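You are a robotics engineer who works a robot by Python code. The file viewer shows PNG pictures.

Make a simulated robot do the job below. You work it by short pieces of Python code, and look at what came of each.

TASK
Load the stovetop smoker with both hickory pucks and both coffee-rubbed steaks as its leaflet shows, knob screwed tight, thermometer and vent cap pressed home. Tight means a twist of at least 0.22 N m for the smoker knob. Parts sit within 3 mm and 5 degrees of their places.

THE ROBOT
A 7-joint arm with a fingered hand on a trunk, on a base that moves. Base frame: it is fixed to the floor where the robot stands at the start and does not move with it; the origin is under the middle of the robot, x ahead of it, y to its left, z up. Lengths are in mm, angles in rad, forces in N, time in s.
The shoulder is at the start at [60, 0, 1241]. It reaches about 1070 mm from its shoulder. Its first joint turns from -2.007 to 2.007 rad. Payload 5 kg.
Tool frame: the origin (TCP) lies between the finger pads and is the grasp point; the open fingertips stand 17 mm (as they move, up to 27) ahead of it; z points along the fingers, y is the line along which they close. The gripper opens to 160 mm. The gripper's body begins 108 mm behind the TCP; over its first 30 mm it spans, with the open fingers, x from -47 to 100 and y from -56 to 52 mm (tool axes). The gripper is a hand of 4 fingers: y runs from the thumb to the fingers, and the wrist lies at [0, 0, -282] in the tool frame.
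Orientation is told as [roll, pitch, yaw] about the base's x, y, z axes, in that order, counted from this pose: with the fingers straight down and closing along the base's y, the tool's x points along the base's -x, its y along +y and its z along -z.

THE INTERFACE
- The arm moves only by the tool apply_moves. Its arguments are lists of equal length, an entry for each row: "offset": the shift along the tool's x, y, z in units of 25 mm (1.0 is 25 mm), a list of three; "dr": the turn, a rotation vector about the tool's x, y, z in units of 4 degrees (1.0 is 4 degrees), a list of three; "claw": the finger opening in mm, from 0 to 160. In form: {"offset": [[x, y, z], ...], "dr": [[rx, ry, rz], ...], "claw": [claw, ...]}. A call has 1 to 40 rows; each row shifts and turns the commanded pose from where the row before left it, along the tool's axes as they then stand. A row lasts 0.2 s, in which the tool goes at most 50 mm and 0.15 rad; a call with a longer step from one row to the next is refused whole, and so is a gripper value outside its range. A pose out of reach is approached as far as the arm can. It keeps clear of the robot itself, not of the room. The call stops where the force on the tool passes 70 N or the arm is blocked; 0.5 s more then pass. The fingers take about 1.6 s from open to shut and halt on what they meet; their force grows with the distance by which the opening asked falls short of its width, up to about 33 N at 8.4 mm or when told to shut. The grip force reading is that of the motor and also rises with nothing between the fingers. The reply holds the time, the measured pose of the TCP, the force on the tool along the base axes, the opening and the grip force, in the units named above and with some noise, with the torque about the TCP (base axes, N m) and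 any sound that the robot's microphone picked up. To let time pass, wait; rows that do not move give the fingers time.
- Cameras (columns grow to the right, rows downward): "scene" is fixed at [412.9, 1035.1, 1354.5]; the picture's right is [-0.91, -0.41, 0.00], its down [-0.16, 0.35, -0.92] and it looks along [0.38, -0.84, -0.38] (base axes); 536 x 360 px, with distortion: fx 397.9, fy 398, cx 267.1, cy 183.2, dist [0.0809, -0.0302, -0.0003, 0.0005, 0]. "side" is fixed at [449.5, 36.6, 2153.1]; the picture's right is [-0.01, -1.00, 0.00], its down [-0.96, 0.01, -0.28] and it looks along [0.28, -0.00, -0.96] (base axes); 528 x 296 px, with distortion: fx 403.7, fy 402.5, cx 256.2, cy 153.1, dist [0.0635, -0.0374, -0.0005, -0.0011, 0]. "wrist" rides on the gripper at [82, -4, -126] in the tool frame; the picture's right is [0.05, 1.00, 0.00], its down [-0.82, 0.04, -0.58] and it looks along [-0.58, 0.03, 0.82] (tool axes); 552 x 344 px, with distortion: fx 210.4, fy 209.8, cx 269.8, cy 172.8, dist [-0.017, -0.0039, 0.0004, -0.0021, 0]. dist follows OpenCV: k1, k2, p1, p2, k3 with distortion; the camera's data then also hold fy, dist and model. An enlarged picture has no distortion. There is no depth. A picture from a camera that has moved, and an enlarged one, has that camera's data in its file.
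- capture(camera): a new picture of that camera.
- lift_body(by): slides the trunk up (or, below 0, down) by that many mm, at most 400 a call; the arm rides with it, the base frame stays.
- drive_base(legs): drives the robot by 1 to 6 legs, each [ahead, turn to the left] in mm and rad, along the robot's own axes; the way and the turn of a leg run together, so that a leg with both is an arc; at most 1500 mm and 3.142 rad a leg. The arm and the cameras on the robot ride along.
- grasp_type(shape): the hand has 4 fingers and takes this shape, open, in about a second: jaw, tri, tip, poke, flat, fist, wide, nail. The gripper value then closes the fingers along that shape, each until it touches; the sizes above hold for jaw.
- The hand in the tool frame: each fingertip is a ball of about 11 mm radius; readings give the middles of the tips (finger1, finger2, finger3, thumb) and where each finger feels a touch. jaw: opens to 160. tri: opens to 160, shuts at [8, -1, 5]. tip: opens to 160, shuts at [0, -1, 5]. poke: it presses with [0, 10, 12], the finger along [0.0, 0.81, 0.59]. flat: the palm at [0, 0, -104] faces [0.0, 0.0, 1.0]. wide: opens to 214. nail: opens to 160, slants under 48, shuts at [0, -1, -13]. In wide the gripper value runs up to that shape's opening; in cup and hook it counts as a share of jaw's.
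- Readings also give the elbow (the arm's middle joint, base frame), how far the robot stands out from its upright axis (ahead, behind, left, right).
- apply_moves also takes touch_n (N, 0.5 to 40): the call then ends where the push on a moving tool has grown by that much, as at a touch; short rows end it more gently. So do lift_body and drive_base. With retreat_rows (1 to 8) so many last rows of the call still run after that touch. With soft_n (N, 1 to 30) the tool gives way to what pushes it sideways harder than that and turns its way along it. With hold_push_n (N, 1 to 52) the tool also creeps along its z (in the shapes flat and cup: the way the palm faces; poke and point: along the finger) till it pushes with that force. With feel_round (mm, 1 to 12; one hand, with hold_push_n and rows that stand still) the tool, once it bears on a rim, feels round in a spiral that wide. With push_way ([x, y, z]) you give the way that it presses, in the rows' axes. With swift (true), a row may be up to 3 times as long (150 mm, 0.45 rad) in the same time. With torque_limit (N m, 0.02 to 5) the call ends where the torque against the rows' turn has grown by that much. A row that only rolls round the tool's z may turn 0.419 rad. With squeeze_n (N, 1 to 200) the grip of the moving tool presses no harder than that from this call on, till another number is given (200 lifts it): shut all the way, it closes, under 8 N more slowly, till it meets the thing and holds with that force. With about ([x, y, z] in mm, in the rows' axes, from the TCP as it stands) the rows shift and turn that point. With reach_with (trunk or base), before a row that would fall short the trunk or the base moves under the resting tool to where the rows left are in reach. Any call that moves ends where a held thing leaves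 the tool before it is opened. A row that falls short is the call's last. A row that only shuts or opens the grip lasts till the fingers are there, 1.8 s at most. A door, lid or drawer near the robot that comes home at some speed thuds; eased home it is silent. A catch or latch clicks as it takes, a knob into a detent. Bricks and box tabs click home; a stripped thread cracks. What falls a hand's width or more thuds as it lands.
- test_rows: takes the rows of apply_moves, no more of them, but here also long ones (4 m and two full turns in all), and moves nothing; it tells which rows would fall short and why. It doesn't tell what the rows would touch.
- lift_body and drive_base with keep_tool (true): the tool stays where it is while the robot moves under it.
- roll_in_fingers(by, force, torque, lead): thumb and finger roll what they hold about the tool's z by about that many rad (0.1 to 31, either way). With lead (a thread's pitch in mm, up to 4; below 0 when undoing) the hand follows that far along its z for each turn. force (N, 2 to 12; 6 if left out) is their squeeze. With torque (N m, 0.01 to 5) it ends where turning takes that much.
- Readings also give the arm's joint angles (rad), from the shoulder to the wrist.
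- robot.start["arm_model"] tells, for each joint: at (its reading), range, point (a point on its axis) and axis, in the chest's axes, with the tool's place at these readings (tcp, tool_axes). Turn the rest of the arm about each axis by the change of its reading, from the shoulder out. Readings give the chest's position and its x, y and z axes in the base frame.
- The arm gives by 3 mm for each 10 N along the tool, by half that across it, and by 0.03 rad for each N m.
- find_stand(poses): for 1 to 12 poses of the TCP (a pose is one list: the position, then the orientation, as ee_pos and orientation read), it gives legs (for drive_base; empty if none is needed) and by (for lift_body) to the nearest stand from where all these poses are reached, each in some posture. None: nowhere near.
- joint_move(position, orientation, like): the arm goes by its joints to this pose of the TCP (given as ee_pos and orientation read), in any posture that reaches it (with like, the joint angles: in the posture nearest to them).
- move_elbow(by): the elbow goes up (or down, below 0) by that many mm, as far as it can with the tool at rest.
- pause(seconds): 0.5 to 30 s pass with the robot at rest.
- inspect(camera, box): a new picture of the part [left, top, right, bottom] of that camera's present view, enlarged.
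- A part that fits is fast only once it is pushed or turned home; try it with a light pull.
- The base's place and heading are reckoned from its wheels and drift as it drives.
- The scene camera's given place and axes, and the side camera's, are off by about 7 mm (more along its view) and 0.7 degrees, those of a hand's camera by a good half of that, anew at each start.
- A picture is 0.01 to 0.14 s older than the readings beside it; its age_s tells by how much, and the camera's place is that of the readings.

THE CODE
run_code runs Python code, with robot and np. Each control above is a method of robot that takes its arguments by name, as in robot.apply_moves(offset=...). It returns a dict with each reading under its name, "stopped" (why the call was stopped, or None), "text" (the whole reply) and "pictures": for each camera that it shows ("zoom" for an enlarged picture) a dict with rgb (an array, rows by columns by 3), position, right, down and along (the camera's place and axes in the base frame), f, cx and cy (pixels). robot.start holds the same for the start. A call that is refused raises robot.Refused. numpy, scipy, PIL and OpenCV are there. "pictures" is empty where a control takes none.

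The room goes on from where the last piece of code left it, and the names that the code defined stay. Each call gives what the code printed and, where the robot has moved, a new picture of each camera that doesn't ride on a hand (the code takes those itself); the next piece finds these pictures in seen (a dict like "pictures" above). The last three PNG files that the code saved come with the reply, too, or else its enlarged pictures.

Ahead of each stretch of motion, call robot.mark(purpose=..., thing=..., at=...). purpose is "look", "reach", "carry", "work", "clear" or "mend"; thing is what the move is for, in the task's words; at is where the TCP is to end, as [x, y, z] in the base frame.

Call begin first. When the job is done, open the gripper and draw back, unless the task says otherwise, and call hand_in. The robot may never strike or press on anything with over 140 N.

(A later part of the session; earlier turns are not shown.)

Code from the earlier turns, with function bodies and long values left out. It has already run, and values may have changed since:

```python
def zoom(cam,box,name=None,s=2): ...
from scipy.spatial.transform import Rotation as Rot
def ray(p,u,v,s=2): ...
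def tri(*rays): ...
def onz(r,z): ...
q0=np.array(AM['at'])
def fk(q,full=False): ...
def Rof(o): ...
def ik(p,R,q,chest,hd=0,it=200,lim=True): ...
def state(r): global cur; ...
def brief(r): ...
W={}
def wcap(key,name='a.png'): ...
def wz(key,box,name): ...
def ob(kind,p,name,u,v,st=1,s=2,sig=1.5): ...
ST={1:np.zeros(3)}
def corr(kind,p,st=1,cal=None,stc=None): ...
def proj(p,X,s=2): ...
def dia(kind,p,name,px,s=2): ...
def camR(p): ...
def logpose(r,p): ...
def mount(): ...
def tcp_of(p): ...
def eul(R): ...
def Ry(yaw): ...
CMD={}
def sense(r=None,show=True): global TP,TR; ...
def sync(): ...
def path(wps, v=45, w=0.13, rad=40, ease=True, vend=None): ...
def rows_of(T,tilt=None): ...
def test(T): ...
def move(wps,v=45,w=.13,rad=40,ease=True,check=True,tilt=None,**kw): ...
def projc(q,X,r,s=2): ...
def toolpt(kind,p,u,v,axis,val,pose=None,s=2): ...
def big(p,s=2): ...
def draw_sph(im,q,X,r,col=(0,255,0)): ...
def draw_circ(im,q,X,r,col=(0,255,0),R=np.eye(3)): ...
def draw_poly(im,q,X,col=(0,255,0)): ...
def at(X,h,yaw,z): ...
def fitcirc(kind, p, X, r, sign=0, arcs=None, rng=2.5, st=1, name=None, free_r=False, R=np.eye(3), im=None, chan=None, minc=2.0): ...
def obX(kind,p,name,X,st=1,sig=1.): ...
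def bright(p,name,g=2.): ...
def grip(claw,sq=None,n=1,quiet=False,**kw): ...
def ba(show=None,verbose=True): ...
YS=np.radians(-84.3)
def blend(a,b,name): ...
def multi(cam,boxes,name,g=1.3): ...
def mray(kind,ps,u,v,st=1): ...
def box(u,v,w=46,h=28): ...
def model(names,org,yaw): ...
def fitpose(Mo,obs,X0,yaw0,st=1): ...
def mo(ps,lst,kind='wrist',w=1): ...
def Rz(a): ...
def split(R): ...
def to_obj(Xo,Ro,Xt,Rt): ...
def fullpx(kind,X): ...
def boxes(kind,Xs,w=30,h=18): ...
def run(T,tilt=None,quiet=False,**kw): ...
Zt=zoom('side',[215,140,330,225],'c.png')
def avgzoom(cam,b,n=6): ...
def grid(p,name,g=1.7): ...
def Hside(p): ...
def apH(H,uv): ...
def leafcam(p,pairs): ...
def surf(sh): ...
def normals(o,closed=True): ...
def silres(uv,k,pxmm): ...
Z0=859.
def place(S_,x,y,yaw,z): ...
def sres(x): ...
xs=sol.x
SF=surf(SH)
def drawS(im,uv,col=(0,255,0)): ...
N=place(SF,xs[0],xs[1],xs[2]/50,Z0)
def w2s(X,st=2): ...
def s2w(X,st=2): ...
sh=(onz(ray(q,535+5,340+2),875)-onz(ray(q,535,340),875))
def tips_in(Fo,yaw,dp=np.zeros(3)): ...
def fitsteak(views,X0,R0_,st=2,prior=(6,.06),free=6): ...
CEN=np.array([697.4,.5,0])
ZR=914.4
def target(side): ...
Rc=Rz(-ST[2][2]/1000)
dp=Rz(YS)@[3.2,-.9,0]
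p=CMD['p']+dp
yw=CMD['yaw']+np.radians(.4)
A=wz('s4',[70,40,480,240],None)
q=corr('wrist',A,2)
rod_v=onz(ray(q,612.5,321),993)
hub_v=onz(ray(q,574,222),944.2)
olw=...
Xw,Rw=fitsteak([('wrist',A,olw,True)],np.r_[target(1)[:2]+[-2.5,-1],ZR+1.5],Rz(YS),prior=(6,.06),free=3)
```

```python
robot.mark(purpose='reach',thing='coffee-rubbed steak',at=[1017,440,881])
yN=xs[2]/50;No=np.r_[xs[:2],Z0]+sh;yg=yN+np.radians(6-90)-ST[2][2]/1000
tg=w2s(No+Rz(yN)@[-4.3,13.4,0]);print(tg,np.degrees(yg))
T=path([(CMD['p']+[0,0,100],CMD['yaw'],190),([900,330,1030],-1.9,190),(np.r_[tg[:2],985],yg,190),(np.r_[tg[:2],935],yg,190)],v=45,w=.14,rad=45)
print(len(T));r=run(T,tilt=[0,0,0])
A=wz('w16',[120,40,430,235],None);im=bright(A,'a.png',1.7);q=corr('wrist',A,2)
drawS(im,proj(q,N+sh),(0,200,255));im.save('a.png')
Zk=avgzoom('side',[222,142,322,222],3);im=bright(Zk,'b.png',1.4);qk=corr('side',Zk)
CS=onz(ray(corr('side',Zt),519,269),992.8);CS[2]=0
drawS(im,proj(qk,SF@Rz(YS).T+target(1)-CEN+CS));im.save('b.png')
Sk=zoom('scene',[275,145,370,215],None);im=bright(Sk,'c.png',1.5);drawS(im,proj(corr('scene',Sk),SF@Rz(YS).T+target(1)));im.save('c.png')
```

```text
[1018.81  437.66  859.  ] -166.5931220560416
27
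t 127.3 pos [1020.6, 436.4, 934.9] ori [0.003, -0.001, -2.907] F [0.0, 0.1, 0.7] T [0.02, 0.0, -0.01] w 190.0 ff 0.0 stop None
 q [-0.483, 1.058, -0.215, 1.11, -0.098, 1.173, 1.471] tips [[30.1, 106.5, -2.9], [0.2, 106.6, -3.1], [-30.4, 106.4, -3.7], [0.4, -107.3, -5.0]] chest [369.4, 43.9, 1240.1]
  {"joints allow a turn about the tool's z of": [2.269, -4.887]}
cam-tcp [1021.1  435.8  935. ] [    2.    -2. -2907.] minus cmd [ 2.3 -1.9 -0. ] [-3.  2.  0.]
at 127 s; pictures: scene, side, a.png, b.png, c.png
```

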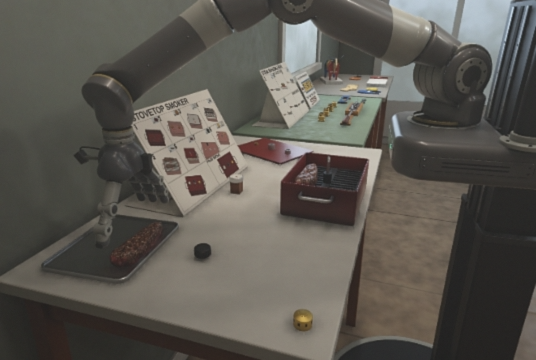

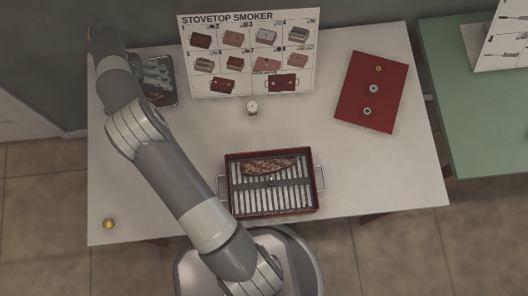

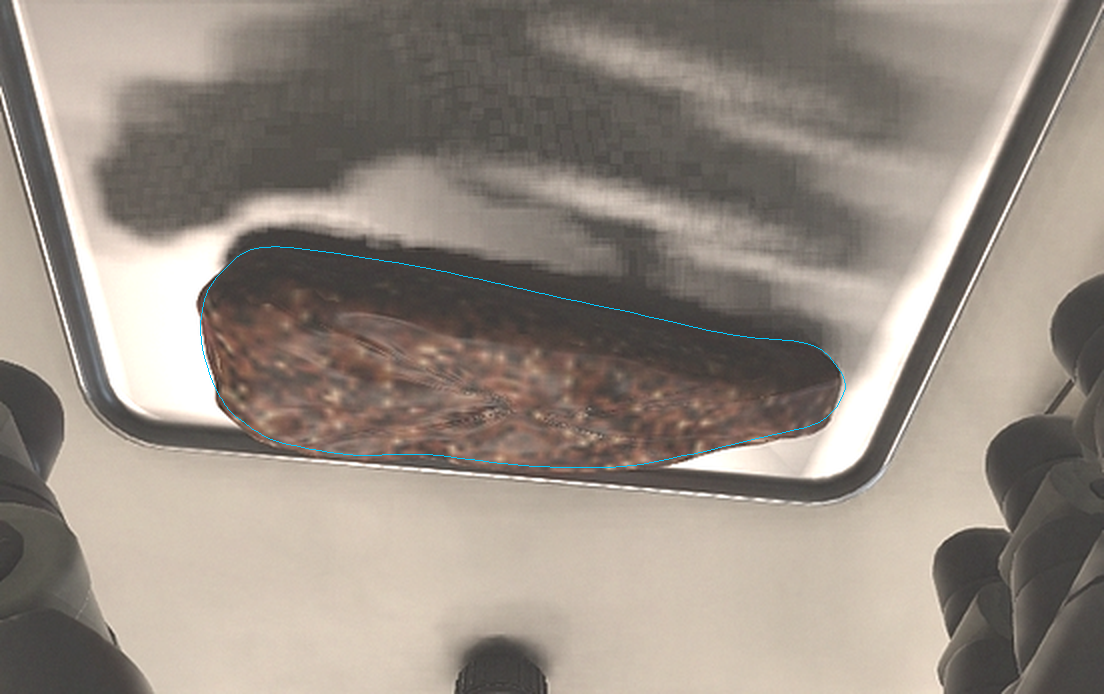

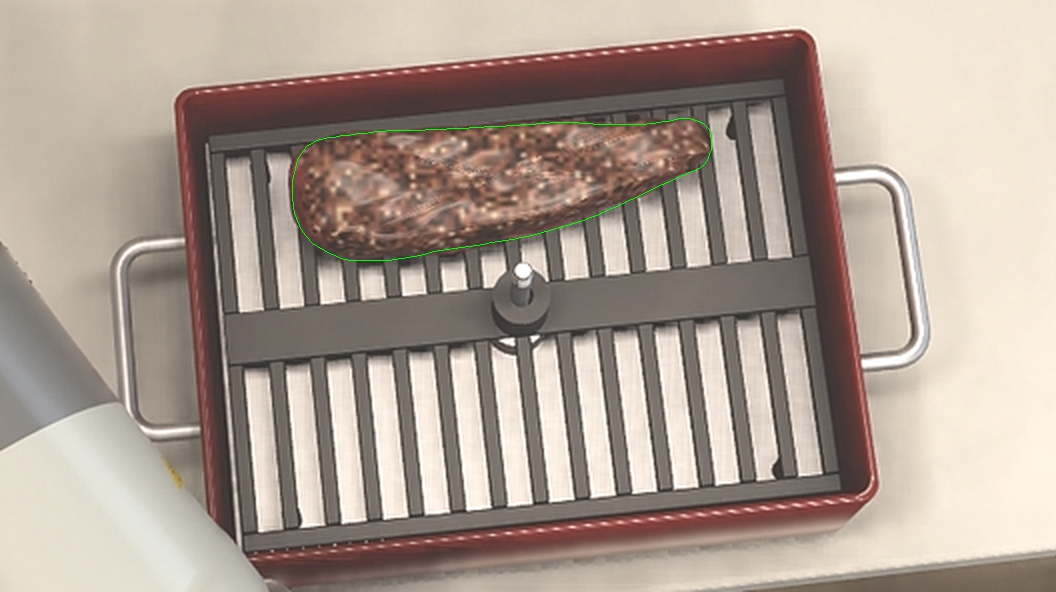

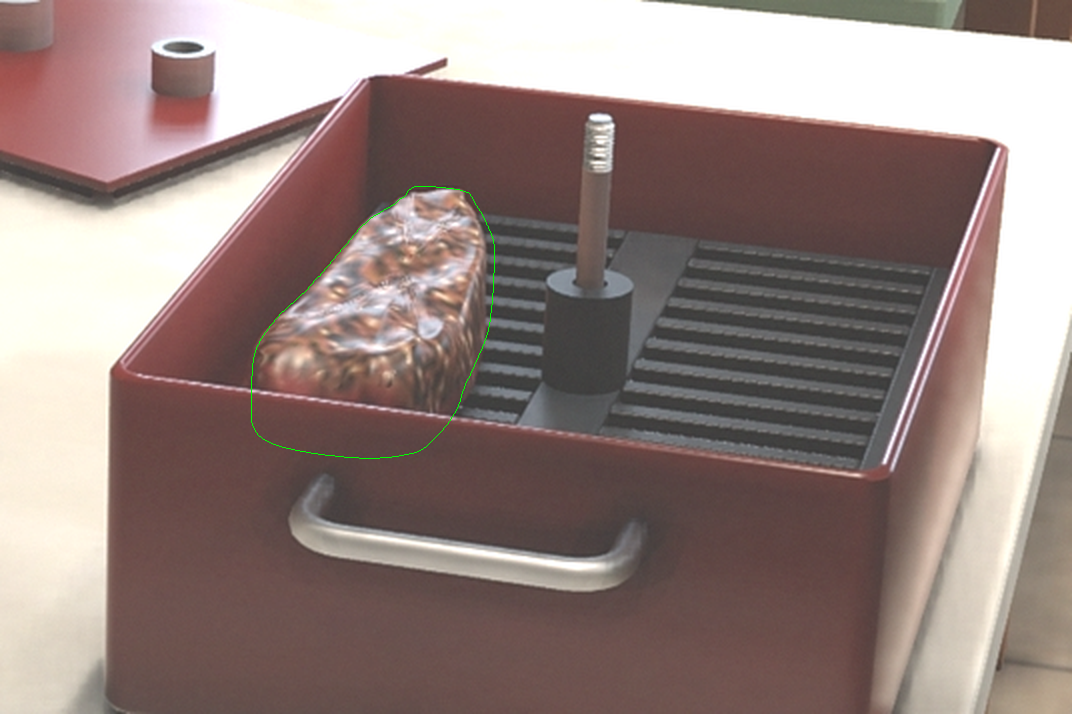

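```python
No2=No+Rz(yN)@[-.5,-.8,0]
print('tip pts',[(Rz(yN).T@(onz(ray(q,u,v),z)-No2)).round(1) for u,v,z in((840,380,877),(829,428,876),(197,300,873),(215,395,875))])
t=np.array(tips_in(No2,yN,np.array([0,0,881-TP[2]])));print(t)
want=np.array([-5.3,8.0]);have=np.array([(t[1,0]-10+t[3,0]+12)/2,(t[1,1]+t[2,1])/2]);print(have)
dp=Rz(yN)@np.r_[want-have,0];p=CMD['p']+dp;print(dp)
r=move([(np.r_[p[:2],910],None,None),(np.r_[p[:2],891],None,None)],v=18,rad=5,quiet=True)
r=move([(np.r_[p[:2],881],None,None)],v=4,ease=False,touch_n=3)
print(tips_in(No2,yN))
A=wz('w17',[70,60,480,240],None);im=bright(A,'a.png',1.7);zoom('scene',[80,190,185,275],'b.png')
```

```text
tip pts [array([86.4, 14. , 18. ]), array([90.1, -2.1, 17. ]), array([-92. ,   8.6,  14. ]), array([-89.1, -19.2,  16. ])]
[[ 101.1   57.3   20.6]
 [ 104.4   27.6   20.8]
 [ 107.4   -2.8   21.5]
 [-108.4    5.4   22.3]]
[-1.  12.4]
[-4.93  3.68  0.  ]
t 129.7 pos [1015.4, 440.1, 882.3] ori [0.001, -0.001, -2.907] F [-0.6, -0.6, 0.1] T [0.02, -0.01, 0.04] w 190.0 ff 0.1 stop None
 q [-0.487, 1.133, -0.204, 1.107, -0.059, 1.082, 1.503] tips [[30.1, 106.5, -2.9], [0.2, 106.6, -3.1], [-30.4, 106.4, -3.7], [0.4, -107.3, -5.0]] chest [369.6, 43.8, 1240.1]
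  {"joints allow a turn about the tool's z of": [2.094, -4.887]}
cam-tcp [1013.5  441.1  880.7] [    0.    -3. -2907.] minus cmd [-0.4 -0.2 -0.3] [-1.  2.  0.]
[[94.9, 50.5, 20.1], [98.1, 20.8, 20.3], [101.1, -9.7, 21.0], [-114.6, -1.5, 22.2]]
at 130 s; pictures: scene, side, a.png, b.png
```

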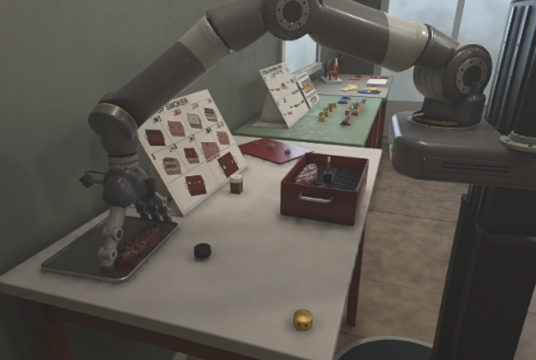

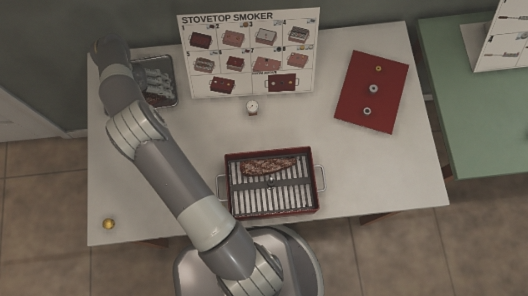

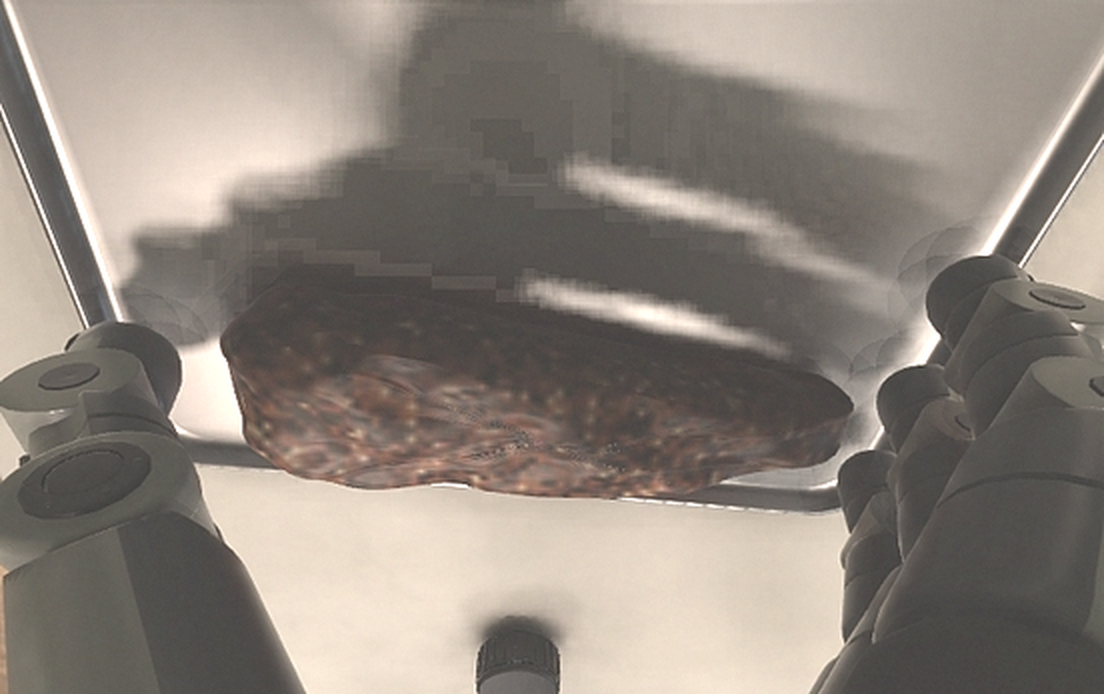

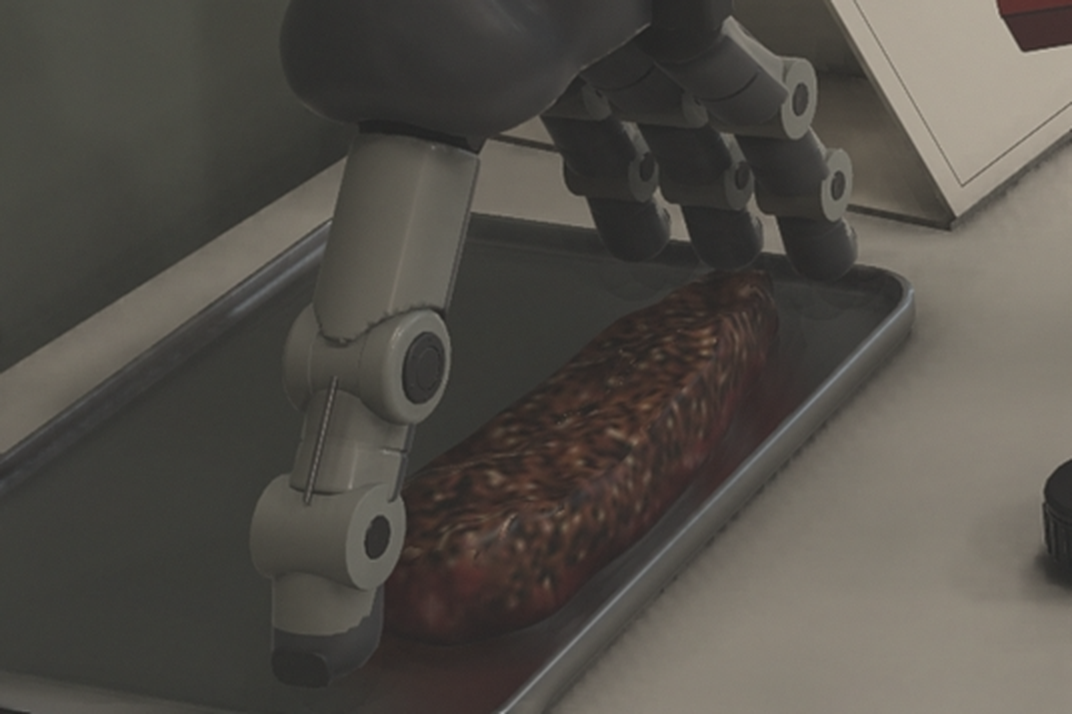

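```python
for u,v,z in((853,407,877),(834,452,876),(221,338,873),(243,435,875)): print(toolpt('wrist',A,u,v,2,TP[2]-z).round(1))
Zn=zoom('side',[135,65,185,115],None);bright(Zn,'a.png',1.6)
Sn=zoom('scene',[135,208,180,240],None);bright(Sn,'b.png',1.7)
```

```text
[-4.2 90.8  3.7]
[-21.6  92.2   4.7]
[  7.  -86.2   7.7]
[-24.8 -87.4   5.7]
at 130 s; pictures: a.png, b.png
```

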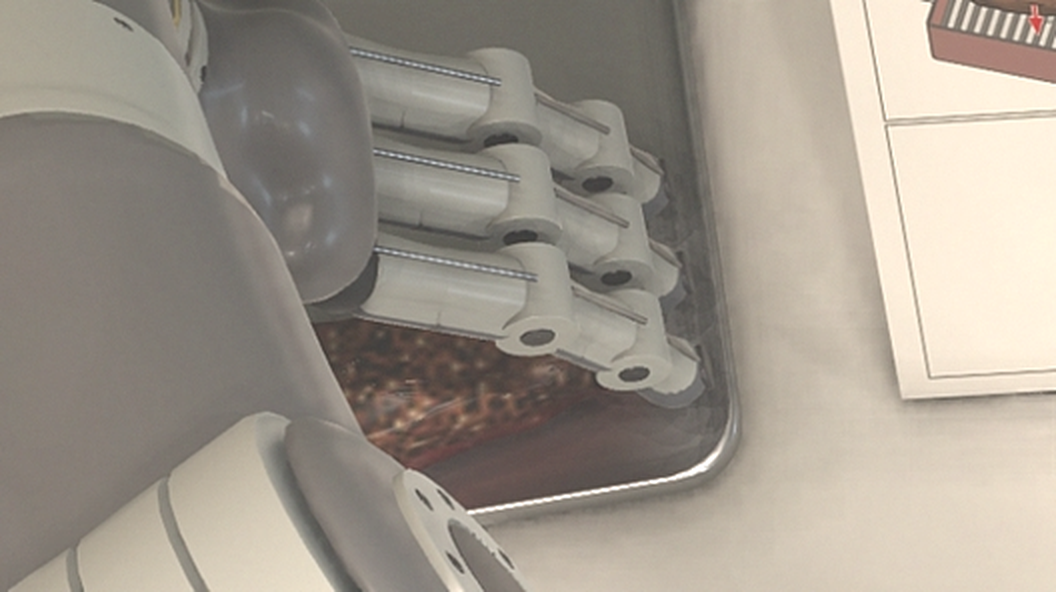

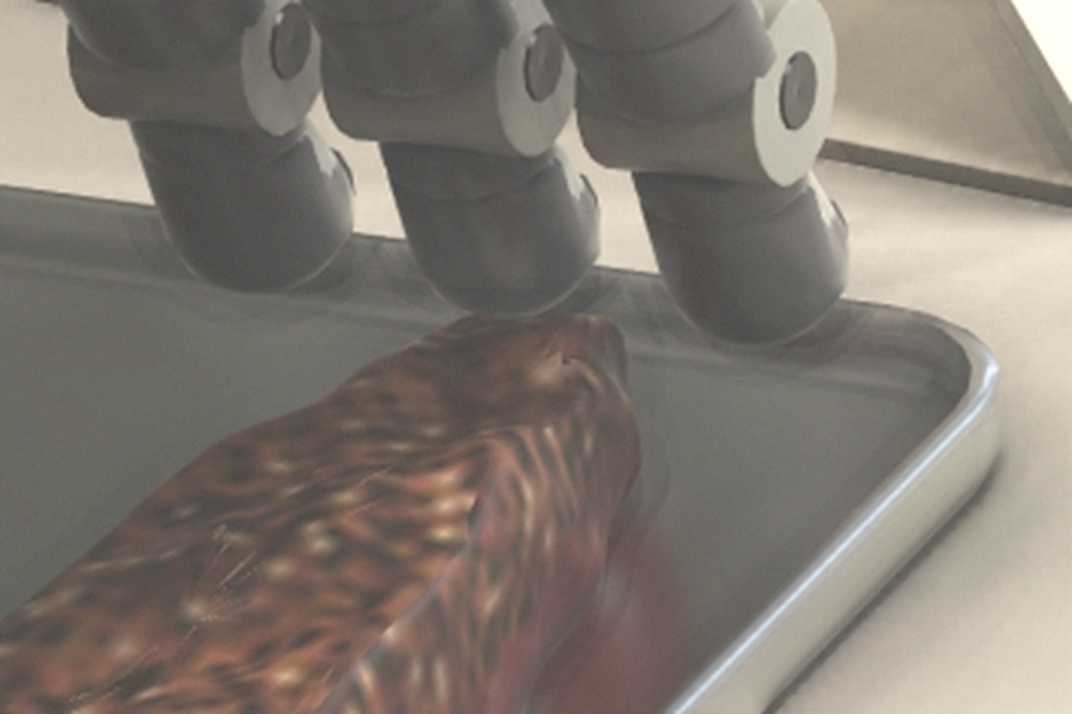

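```python
y0=CMD['yaw'];y1=y0+np.radians(1.5)
T=np.array([np.r_[CMD['p']+[0,0,z],y,c] for z,y,c in[(0,y1,186),(0,y1,180),(-.5,y1,172),(-1,y1,160)]+[(-1,y1,0)]*9])
r=run(T,squeeze_n=14)
A=wz('s5',[70,60,480,240],None);im=bright(A,'a.png',1.7);Sn=zoom('scene',[135,208,180,240],None);bright(Sn,'b.png',1.7)
```

```text
t 133.4 pos [1015.9, 439.4, 883.3] ori [-0.003, -0.001, -2.882] F [-0.4, -0.3, 5.3] T [0.12, 0.09, 0.05] w 162.5 ff 14.1 stop None
 q [-0.482, 1.131, -0.197, 1.105, -0.065, 1.084, 1.477] tips [[30.3, 85.1, 7.4], [0.5, 93.3, 5.2], [-29.5, 96.3, 3.1], [0.1, -93.7, 3.4]] chest [369.1, 43.8, 1240.0]
  {'mean force': [-0.34, -0.62, 5.48], 'touch': [None, [-8.6, 91.4, 2.7], [-22.8, 92.4, 4.0], [0.6, -82.6, 3.5]], "joints allow a turn about the tool's z of": [2.094, -4.887]}
cam-tcp [1015.2  440.   883.5] [   -4.    -1. -2882.] minus cmd [ 1.3 -1.3  3.5] [ 4.  2. -0.]
at 133 s; pictures: scene, side, a.png, b.png
```

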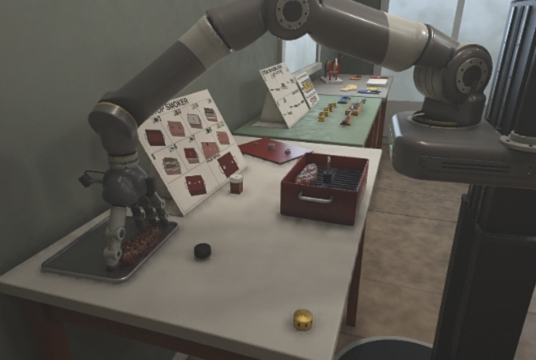

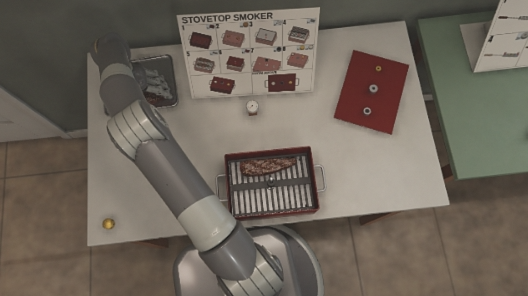

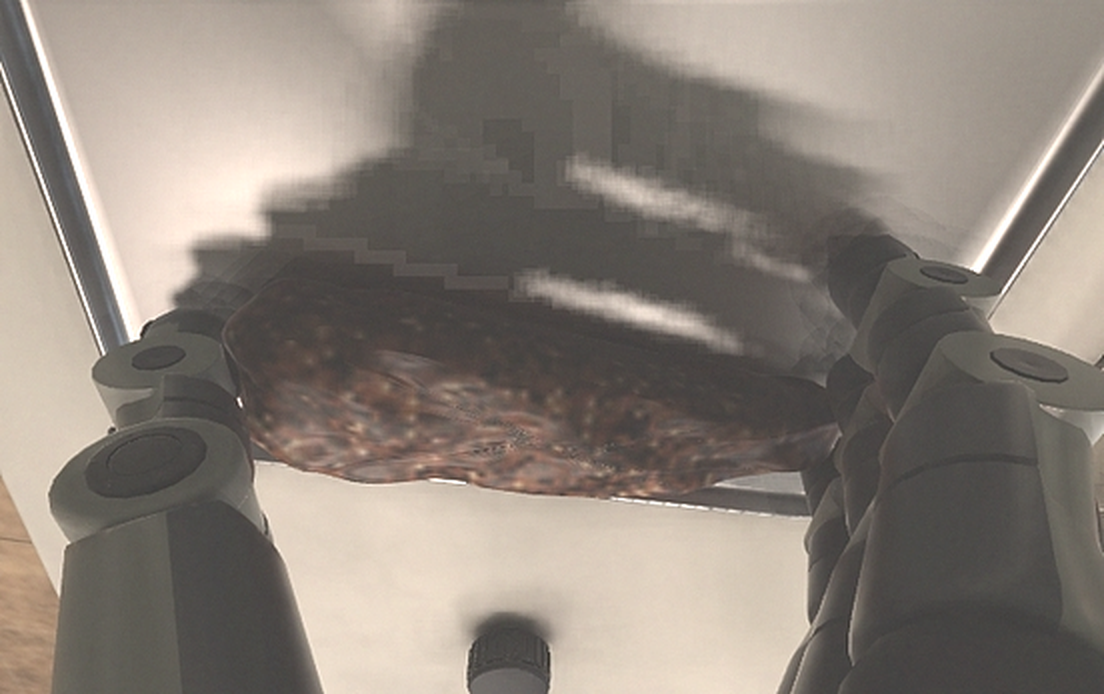

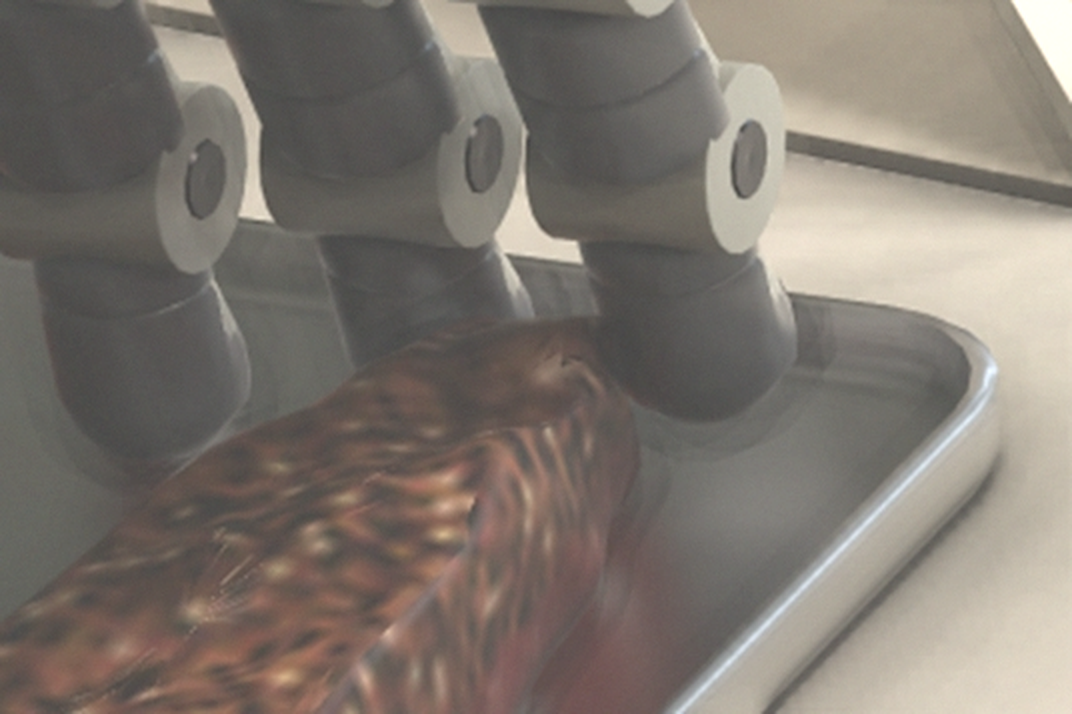

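```python
robot.mark(purpose='carry',thing='coffee-rubbed steak',at=[655,-5,938])
r=move([(CMD['p']+[0,0,38],None,None)],v=10)
A=wz('s6',[70,60,480,240],None);im=bright(A,'a.png',1.7);Ss2=zoom('scene',[80,175,195,280],None);bright(Ss2,'b.png',1.5);blend(W['s5'],W['s6'],'c.png')
```

```text
t 134.9 pos [1015.4, 439.9, 917.7] ori [0.002, -0.001, -2.884] F [0.2, 0.7, -1.3] T [0.02, 0.01, 0.03] w 162.0 ff 14.2 stop None
 q [-0.492, 1.075, -0.211, 1.121, -0.086, 1.136, 1.466] tips [[30.3, 85.1, 7.4], [0.5, 93.3, 5.2], [-30.8, 96.5, 3.4], [0.1, -93.7, 3.4]] chest [369.6, 44.2, 1240.0]
  {'touch': [None, [-8.5, 90.0, 2.2], [-23.6, 92.7, 4.4], [-0.6, -84.4, 4.9]], "joints allow a turn about the tool's z of": [2.269, -4.887]}
cam-tcp [1015.9  440.4  918. ] [    0.    -1. -2884.] minus cmd [ 2.  -0.9 -0. ] [-0.  1. -2.]
at 135 s; pictures: scene, side, a.png, b.png, c.png
```

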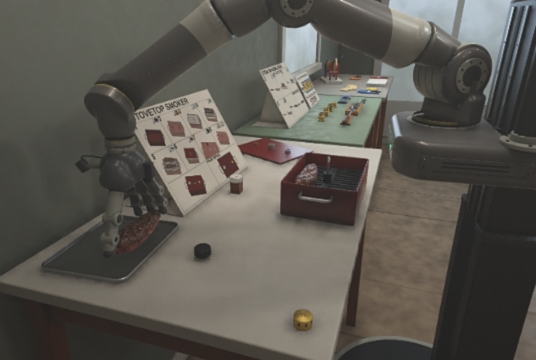

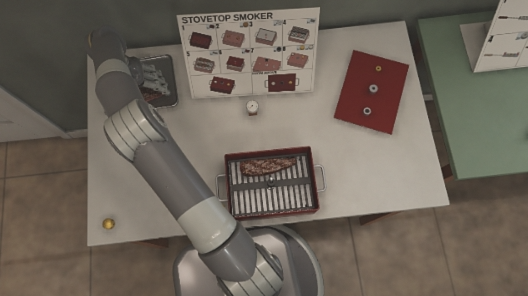

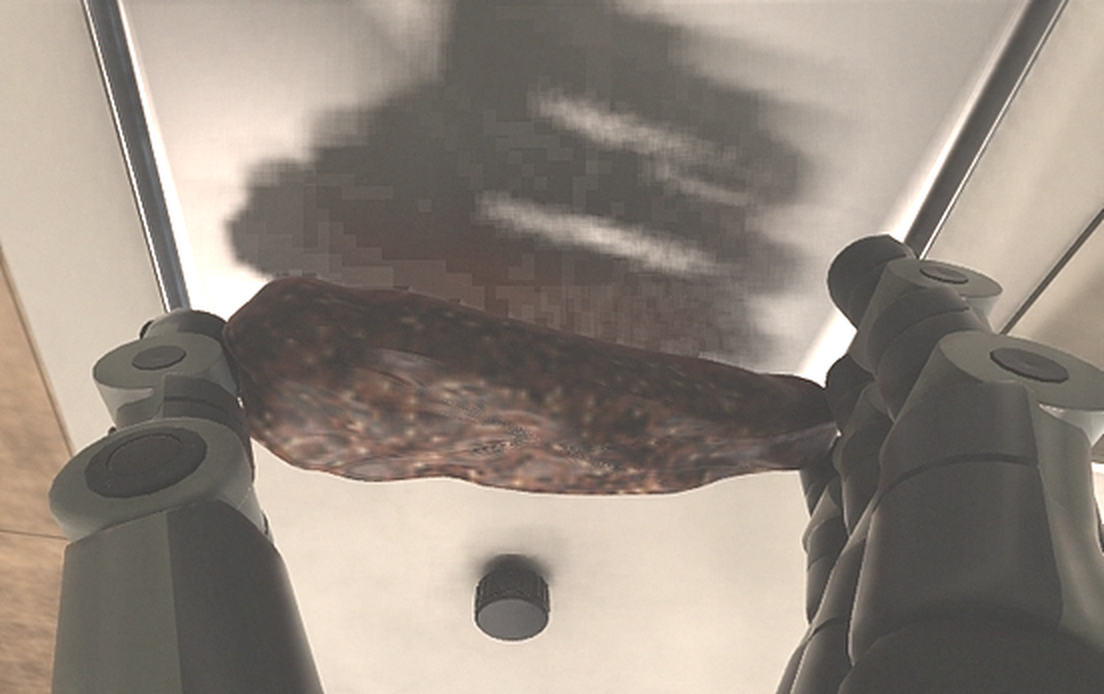

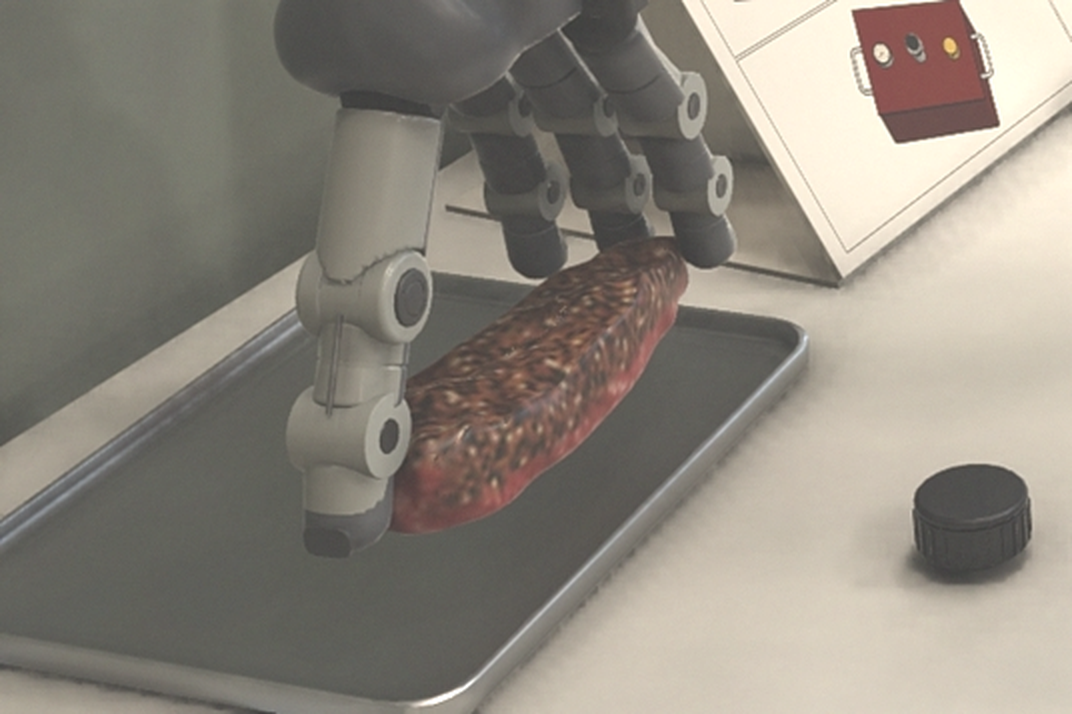

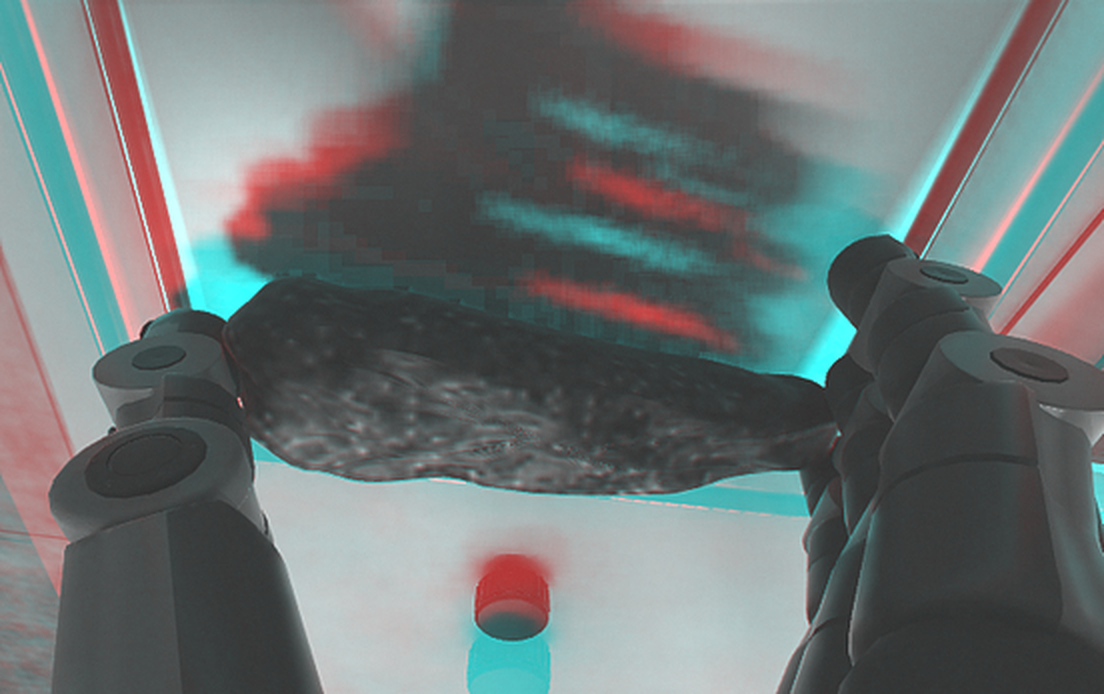

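```python
olw=[(226,325),(250,298),(275,280),(310,277),(360,288),(420,294),(480,311),(540,328),(620,347),(700,360),(760,374),(800,376),(825,390),(836,425),(805,466),(760,471),(720,480),(670,492),(620,494),(550,492),(490,486),(440,477),(380,481),(320,470),(280,458),(252,436),(235,380)]
Xw,Rw=fitsteak([('wrist',A,olw,True)],No2+[0,0,34.5],Rz(yN),prior=(2.5,.015))
hs=TR.T@(w2s(Xw)-TP);RS_tool=TR.T@Rc@Rw;print(hs)
p,yaw,tilt=to_obj(w2s(Xw),Rc@Rw,w2s(target(-1))+[0,0,55],Rc@Rz(YS));print(p,np.degrees(yaw),np.degrees(tilt))
T=path([(CMD['p']+[-15,-8,105],None,None),(np.r_[p[:2]+[10,40],1040],yaw,None),(p,yaw,None)],v=34,rad=45)
test(np.vstack([T,np.r_[p-[0,0,30],yaw,0],np.r_[p-[0,0,60],yaw,0]]))
```

```text
steak [1003.2  434.2  894.2] rpy [ -0.   -0.1 -82.8] rms 0.9
[-11.87   3.81  23.82]
[655.93   3.32 994.74] -166.55544519496138 [ 0.08  0.05 -0.  ]
24 rows would fall short: row 17, 18, 19, 20, 21, 23, 24 (row 17: joint 4 at its end (1 is at the shoulder); short by 5.0 mm and 0.0 rad; the last pose is in reach with the trunk moved by -250.0 mm; with reach_with the robot looks for a place from which the rows are in reach)
fingertips at the last pose, as now bent (base frame): [[706.0, -73.0, 926.0], [679.0, -89.0, 929.0], [650.0, -98.0, 930.0], [635.0, 94.0, 930.0]]
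at 135 s; pictures: scene, side
```

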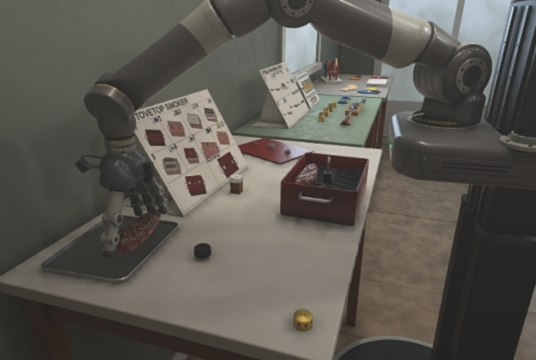

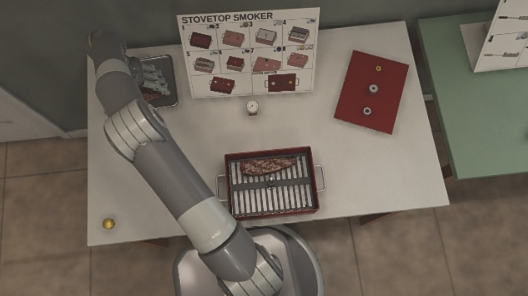

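```python
for q4 in (2.566,2.52,2.5,2.45,2.4,.68,.5,.35,.2):
    qq=q0.copy();qq[3]=q4;_,_,js,_=fk(qq,True);print(q4,np.linalg.norm(js[5]-js[1]).round(0),end=' | ')
print()
def after(legs,c=np.array([369.6,44.]),h=.204):
    c=c.copy()
    for d,a in legs:
        L=d*(np.sinc(a/2/np.pi));c=c+L*np.array([np.cos(h+a/2),np.sin(h+a/2)]);h+=a
    return c,h,c+60*np.array([np.cos(h),np.sin(h)])
tgts={'near':[656,3,938],'nearH':[656,3,1000],'lidpick':[1026,-345,892],'lidput':[690,-9,985],'lidH':[690,-9,1030],'knob':[858,404,882],'cap':[582,509,882]}
for legs in ([[-95,0]],[[-80,0]],[[-85,-.4]],[[-110,.5],[0,-.7]],[[-120,.7],[30,-.9]],[[-100,.6],[0,-.8]]):
    c,h,s=after(legs);print(legs,c.round(0),round(h,2),s.round(0),{k:int(np.linalg.norm(np.array(v)+[0,0,282]-np.r_[s,1240])) for k,v in tgts.items()})
```

```text
2.566 297.0 | 2.52 314.0 | 2.5 321.0 | 2.45 339.0 | 2.4 356.0 | 0.68 762.0 | 0.5 775.0 | 0.35 782.0 | 0.2 784.0 | 
[[-95, 0]] [277.  25.] 0.2 [335.  37.] {'near': 323, 'nearH': 325, 'lidpick': 791, 'lidput': 358, 'lidH': 364, 'knob': 643, 'cap': 538}
[[-80, 0]] [291.  28.] 0.2 [350.  40.] {'near': 308, 'nearH': 311, 'lidpick': 780, 'lidput': 344, 'lidH': 350, 'knob': 629, 'cap': 528}
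[[-85, -0.4]] [285.  44.] -0.2 [344.  32.] {'near': 313, 'nearH': 316, 'lidpick': 782, 'lidput': 349, 'lidH': 355, 'knob': 639, 'cap': 538}
[[-110, 0.5], [0, -0.7]] [272.  -4.] 0.0 [332.  -4.] {'near': 324, 'nearH': 327, 'lidpick': 776, 'lidput': 359, 'lidH': 365, 'knob': 669, 'cap': 575}
[[-120, 0.7], [30, -0.9]] [296.  -5.] 0.0 [356.  -5.] {'near': 301, 'nearH': 303, 'lidpick': 754, 'lidput': 335, 'lidH': 342, 'knob': 652, 'cap': 566}
[[-100, 0.6], [0, -0.8]] [283.  -4.] 0.0 [343.  -3.] {'near': 313, 'nearH': 315, 'lidpick': 766, 'lidput': 347, 'lidH': 354, 'knob': 660, 'cap': 570}
at 135 s; pictures: none, as the robot has not moved
```

```python
for b in (72,80,88):
    s=b*np.array([np.cos(.204),np.sin(.204),0])
    T=path([(CMD['p']+[-15,-8,105],None,None),(np.r_[p[:2]+[10,40],1040]+s,yaw,None),(p+s,yaw,None),(p+s-[0,0,60],yaw,None)],v=34,rad=25);print(b);test(T)
```

```text
72
22 rows every row is in reach
fingertips at the last pose, as now bent (base frame): [[776.0, -59.0, 927.0], [749.0, -74.0, 930.0], [720.0, -83.0, 931.0], [705.0, 108.0, 931.0]]
80
22 rows every row is in reach
fingertips at the last pose, as now bent (base frame): [[784.0, -57.0, 927.0], [757.0, -73.0, 930.0], [728.0, -82.0, 931.0], [713.0, 110.0, 931.0]]
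88
22 rows every row is in reach
fingertips at the last pose, as now bent (base frame): [[791.0, -56.0, 927.0], [764.0, -71.0, 930.0], [736.0, -80.0, 931.0], [721.0, 112.0, 931.0]]
at 135 s; pictures: scene, side
```

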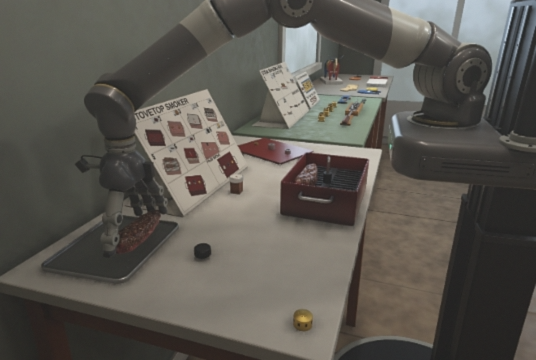

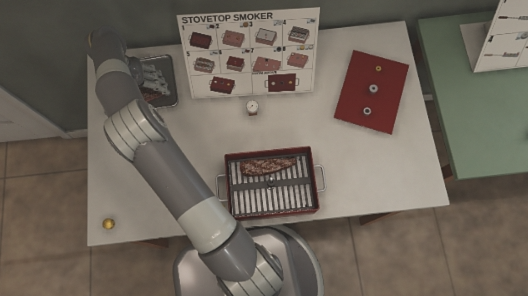

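```python
h0=cur['robot x, y, heading']
r=state(robot.drive_base(legs=[[-80,0]]));brief(r);print(h0,r['robot x, y, heading'])
sense(r,show=False);CMD['p']=TP.copy();CMD['yaw']+=r['robot x, y, heading'][2]-h0[2];CMD['R']=Ry(CMD['yaw'])
ST[3]=ST[2].copy()
T=path([(CMD['p']+[-25,-15,115],None,None),(np.r_[p[:2]+[5,30],1042],yaw,None),(p,yaw,None)],v=34,rad=45)
r=run(T,tilt=tilt)
A=wz('s7',[70,20,480,240],None);im=bright(A,'a.png',1.6);q=corr('wrist',A,3)
Xn=s2w(TP+TR@hs,3);Rn=Rc.T@TR@RS_tool
drawS(im,proj(q,SF@Rn.T+Xn));draw_circ(im,q,np.r_[CEN[:2],993],3);draw_circ(im,q,np.r_[CEN[:2],944.2],11.8);im.save('a.png')
Ss2=zoom('scene',[270,130,375,215],None);im2=bright(Ss2,'b.png',1.5);drawS(im2,proj(corr('scene',Ss2),SF@Rn.T+Xn));im2.save('b.png');print(Xn,target(-1))
```

```text
t 136.2 pos [937.3, 425.0, 919.0] ori [0.002, -0.001, -2.882] F [-0.7, -0.2, -2.0] T [-0.02, -0.1, -0.03] w 162.0 ff 14.2 stop None
 q [-0.492, 1.075, -0.211, 1.119, -0.086, 1.136, 1.466] tips [[30.3, 85.1, 7.4], [0.5, 93.3, 5.2], [-30.8, 96.5, 3.4], [0.1, -93.7, 3.4]] chest [290.4, 28.3, 1240.5]
  {'touch': [None, [-8.1, 90.0, 2.3], [-23.2, 92.0, 4.0], [0.4, -84.7, 3.9]]}
[370.6, 39.4, 0.204] [292.9, 21.9, 0.199]
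t 140.7 pos [657.5, 2.0, 994.8] ori [0.002, 0.002, -2.902] F [0.4, -0.2, -2.6] T [0.0, 0.0, -0.02] w 160.5 ff 13.9 stop None
 q [-0.115, 0.19, -0.454, 2.527, 0.058, 0.518, 0.897] tips [[30.3, 83.0, 9.2], [0.7, 92.8, 5.9], [-29.5, 95.3, 4.9], [-0.6, -93.2, 3.9]] chest [291.0, 28.5, 1240.9]
  {'touch': [None, [-7.2, 90.1, 5.6], [-23.1, 91.8, 4.8], [-0.2, -83.3, 4.5]], "joints allow a turn about the tool's z of": [4.014, -4.887]}
cam-tcp [658.1   2.1 995.3] [    3.     3. -2903.] minus cmd [ 2.1 -1.3  0.6] [-4. -3.  4.]
[647.03  -5.33 971.48] [646.78  -4.85 915.9 ]
at 141 s; pictures: scene, side, a.png, b.png
```

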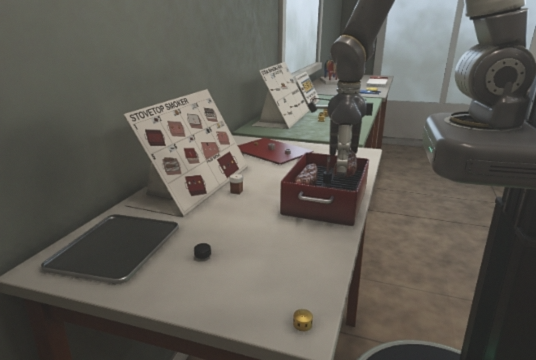

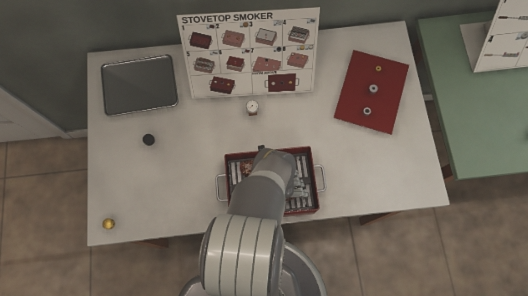

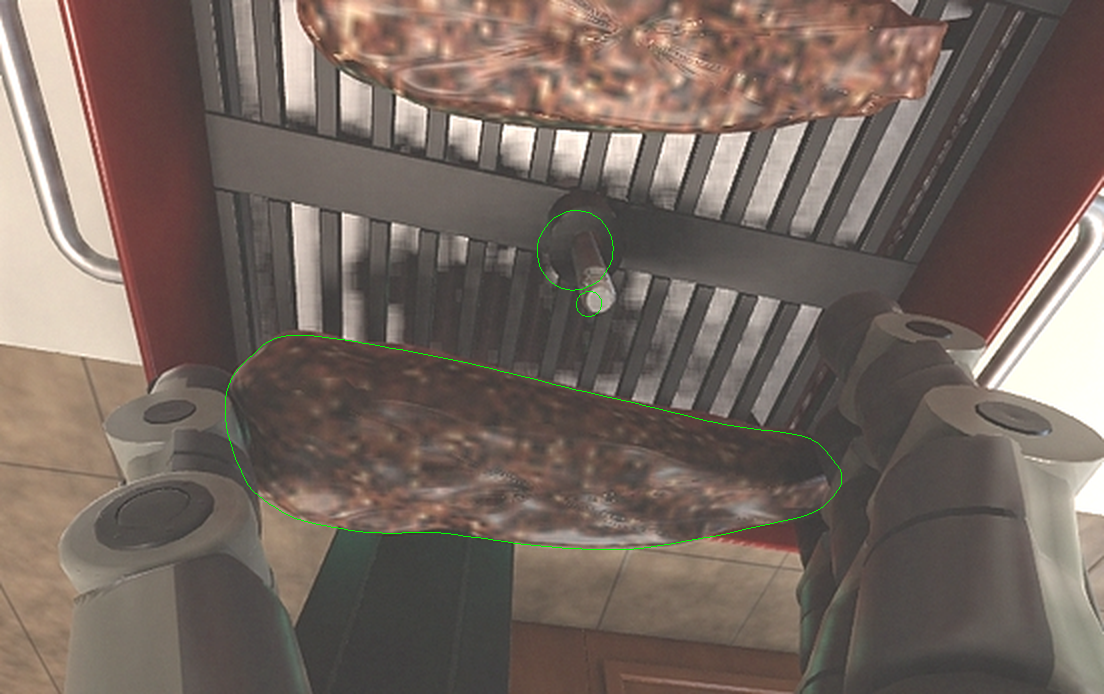

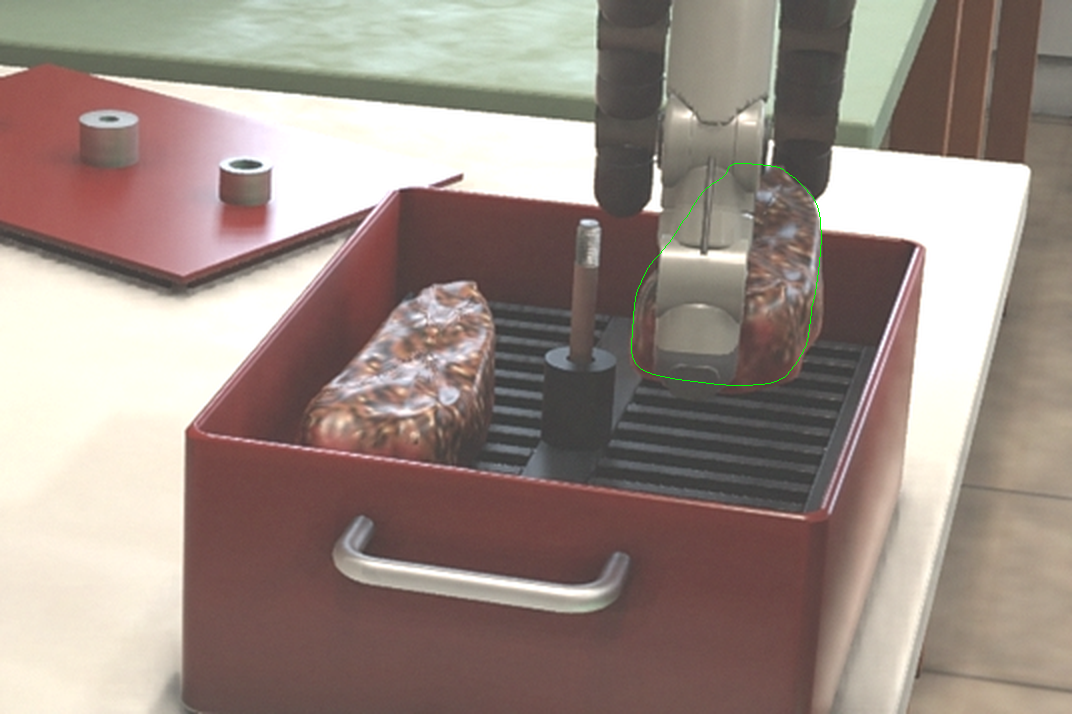

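```python
rod_v=onz(ray(q,598.5,298.5),993);ob('wrist',A,'rod',598.5,298.5,st=3)
sp=[onz(ray(q,u,v),ZR) for u,v in((207,113),(918,264),(215,188),(830,307))]
print(rod_v,np.degrees([np.arctan2(*(sp[1]-sp[0])[1::-1]),np.arctan2(*(sp[3]-sp[2])[1::-1])]))
rel=Rz(YS).T@(Xn+[.5,0,0]-rod_v);print('rel',rel,Rot.from_matrix(Rn).as_euler('xyz',degrees=True))
dp=Rz(YS)@np.r_[np.array([.8,-50.9])-rel[:2],0];p=CMD['p']+dp;print(dp)
r=move([(p+[0,0,-15],None,None),(p+[0,0,-48],None,None)],v=14,rad=5,quiet=True)
r=move([(p+[0,0,-60],None,None)],v=2.5,ease=False,touch_n=3.5)
A=wz('s8',[70,20,480,240],None);im=bright(A,'a.png',1.6);q=corr('wrist',A,3)
Xn=s2w(TP+TR@hs,3);Rn=Rc.T@TR@RS_tool;drawS(im,proj(q,SF@Rn.T+Xn));im.save('a.png');print(Xn)
```

```text
[699.31  -1.15 993.  ] [-83.99 -83.73]
rel [ -0.98 -51.94 -21.52] [  0.19  -0.24 -83.91]
[ 1.21 -1.67  0.  ]
t 143.8 pos [659.5, 0.8, 940.0] ori [0.002, 0.002, -2.904] F [0.4, -0.5, -1.9] T [0.0, -0.02, 0.0] w 160.5 ff 14.2 stop stopped in row 5: the force on the tool changed by as much as was asked; the commanded pose now lies on the row's line, as far along as the tool got
 q [0.037, 0.367, -0.304, 2.525, 0.309, 0.326, 0.754] tips [[30.3, 83.0, 9.2], [0.7, 92.8, 5.9], [-29.5, 95.3, 4.9], [-0.6, -93.2, 3.9]] chest [290.8, 28.4, 1240.9]
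  {'touch': [None, [-7.5, 90.3, 4.9], [-22.6, 91.2, 5.2], [-0.3, -82.9, 5.1]], "joints allow a turn about the tool's z of": [3.491, -5.061], 'stopped in row 5': "the force on the tool changed by as much as was asked; the commanded pose now lies on the row's line, as far along as the tool got"}
cam-tcp [659.2   1.2 940.1] [   -0.     4. -2904.] minus cmd [ 2.1 -0.4  5.3] [-1. -4.  3.]
[648.22  -6.06 916.18]
at 144 s; pictures: scene, side, a.png
```

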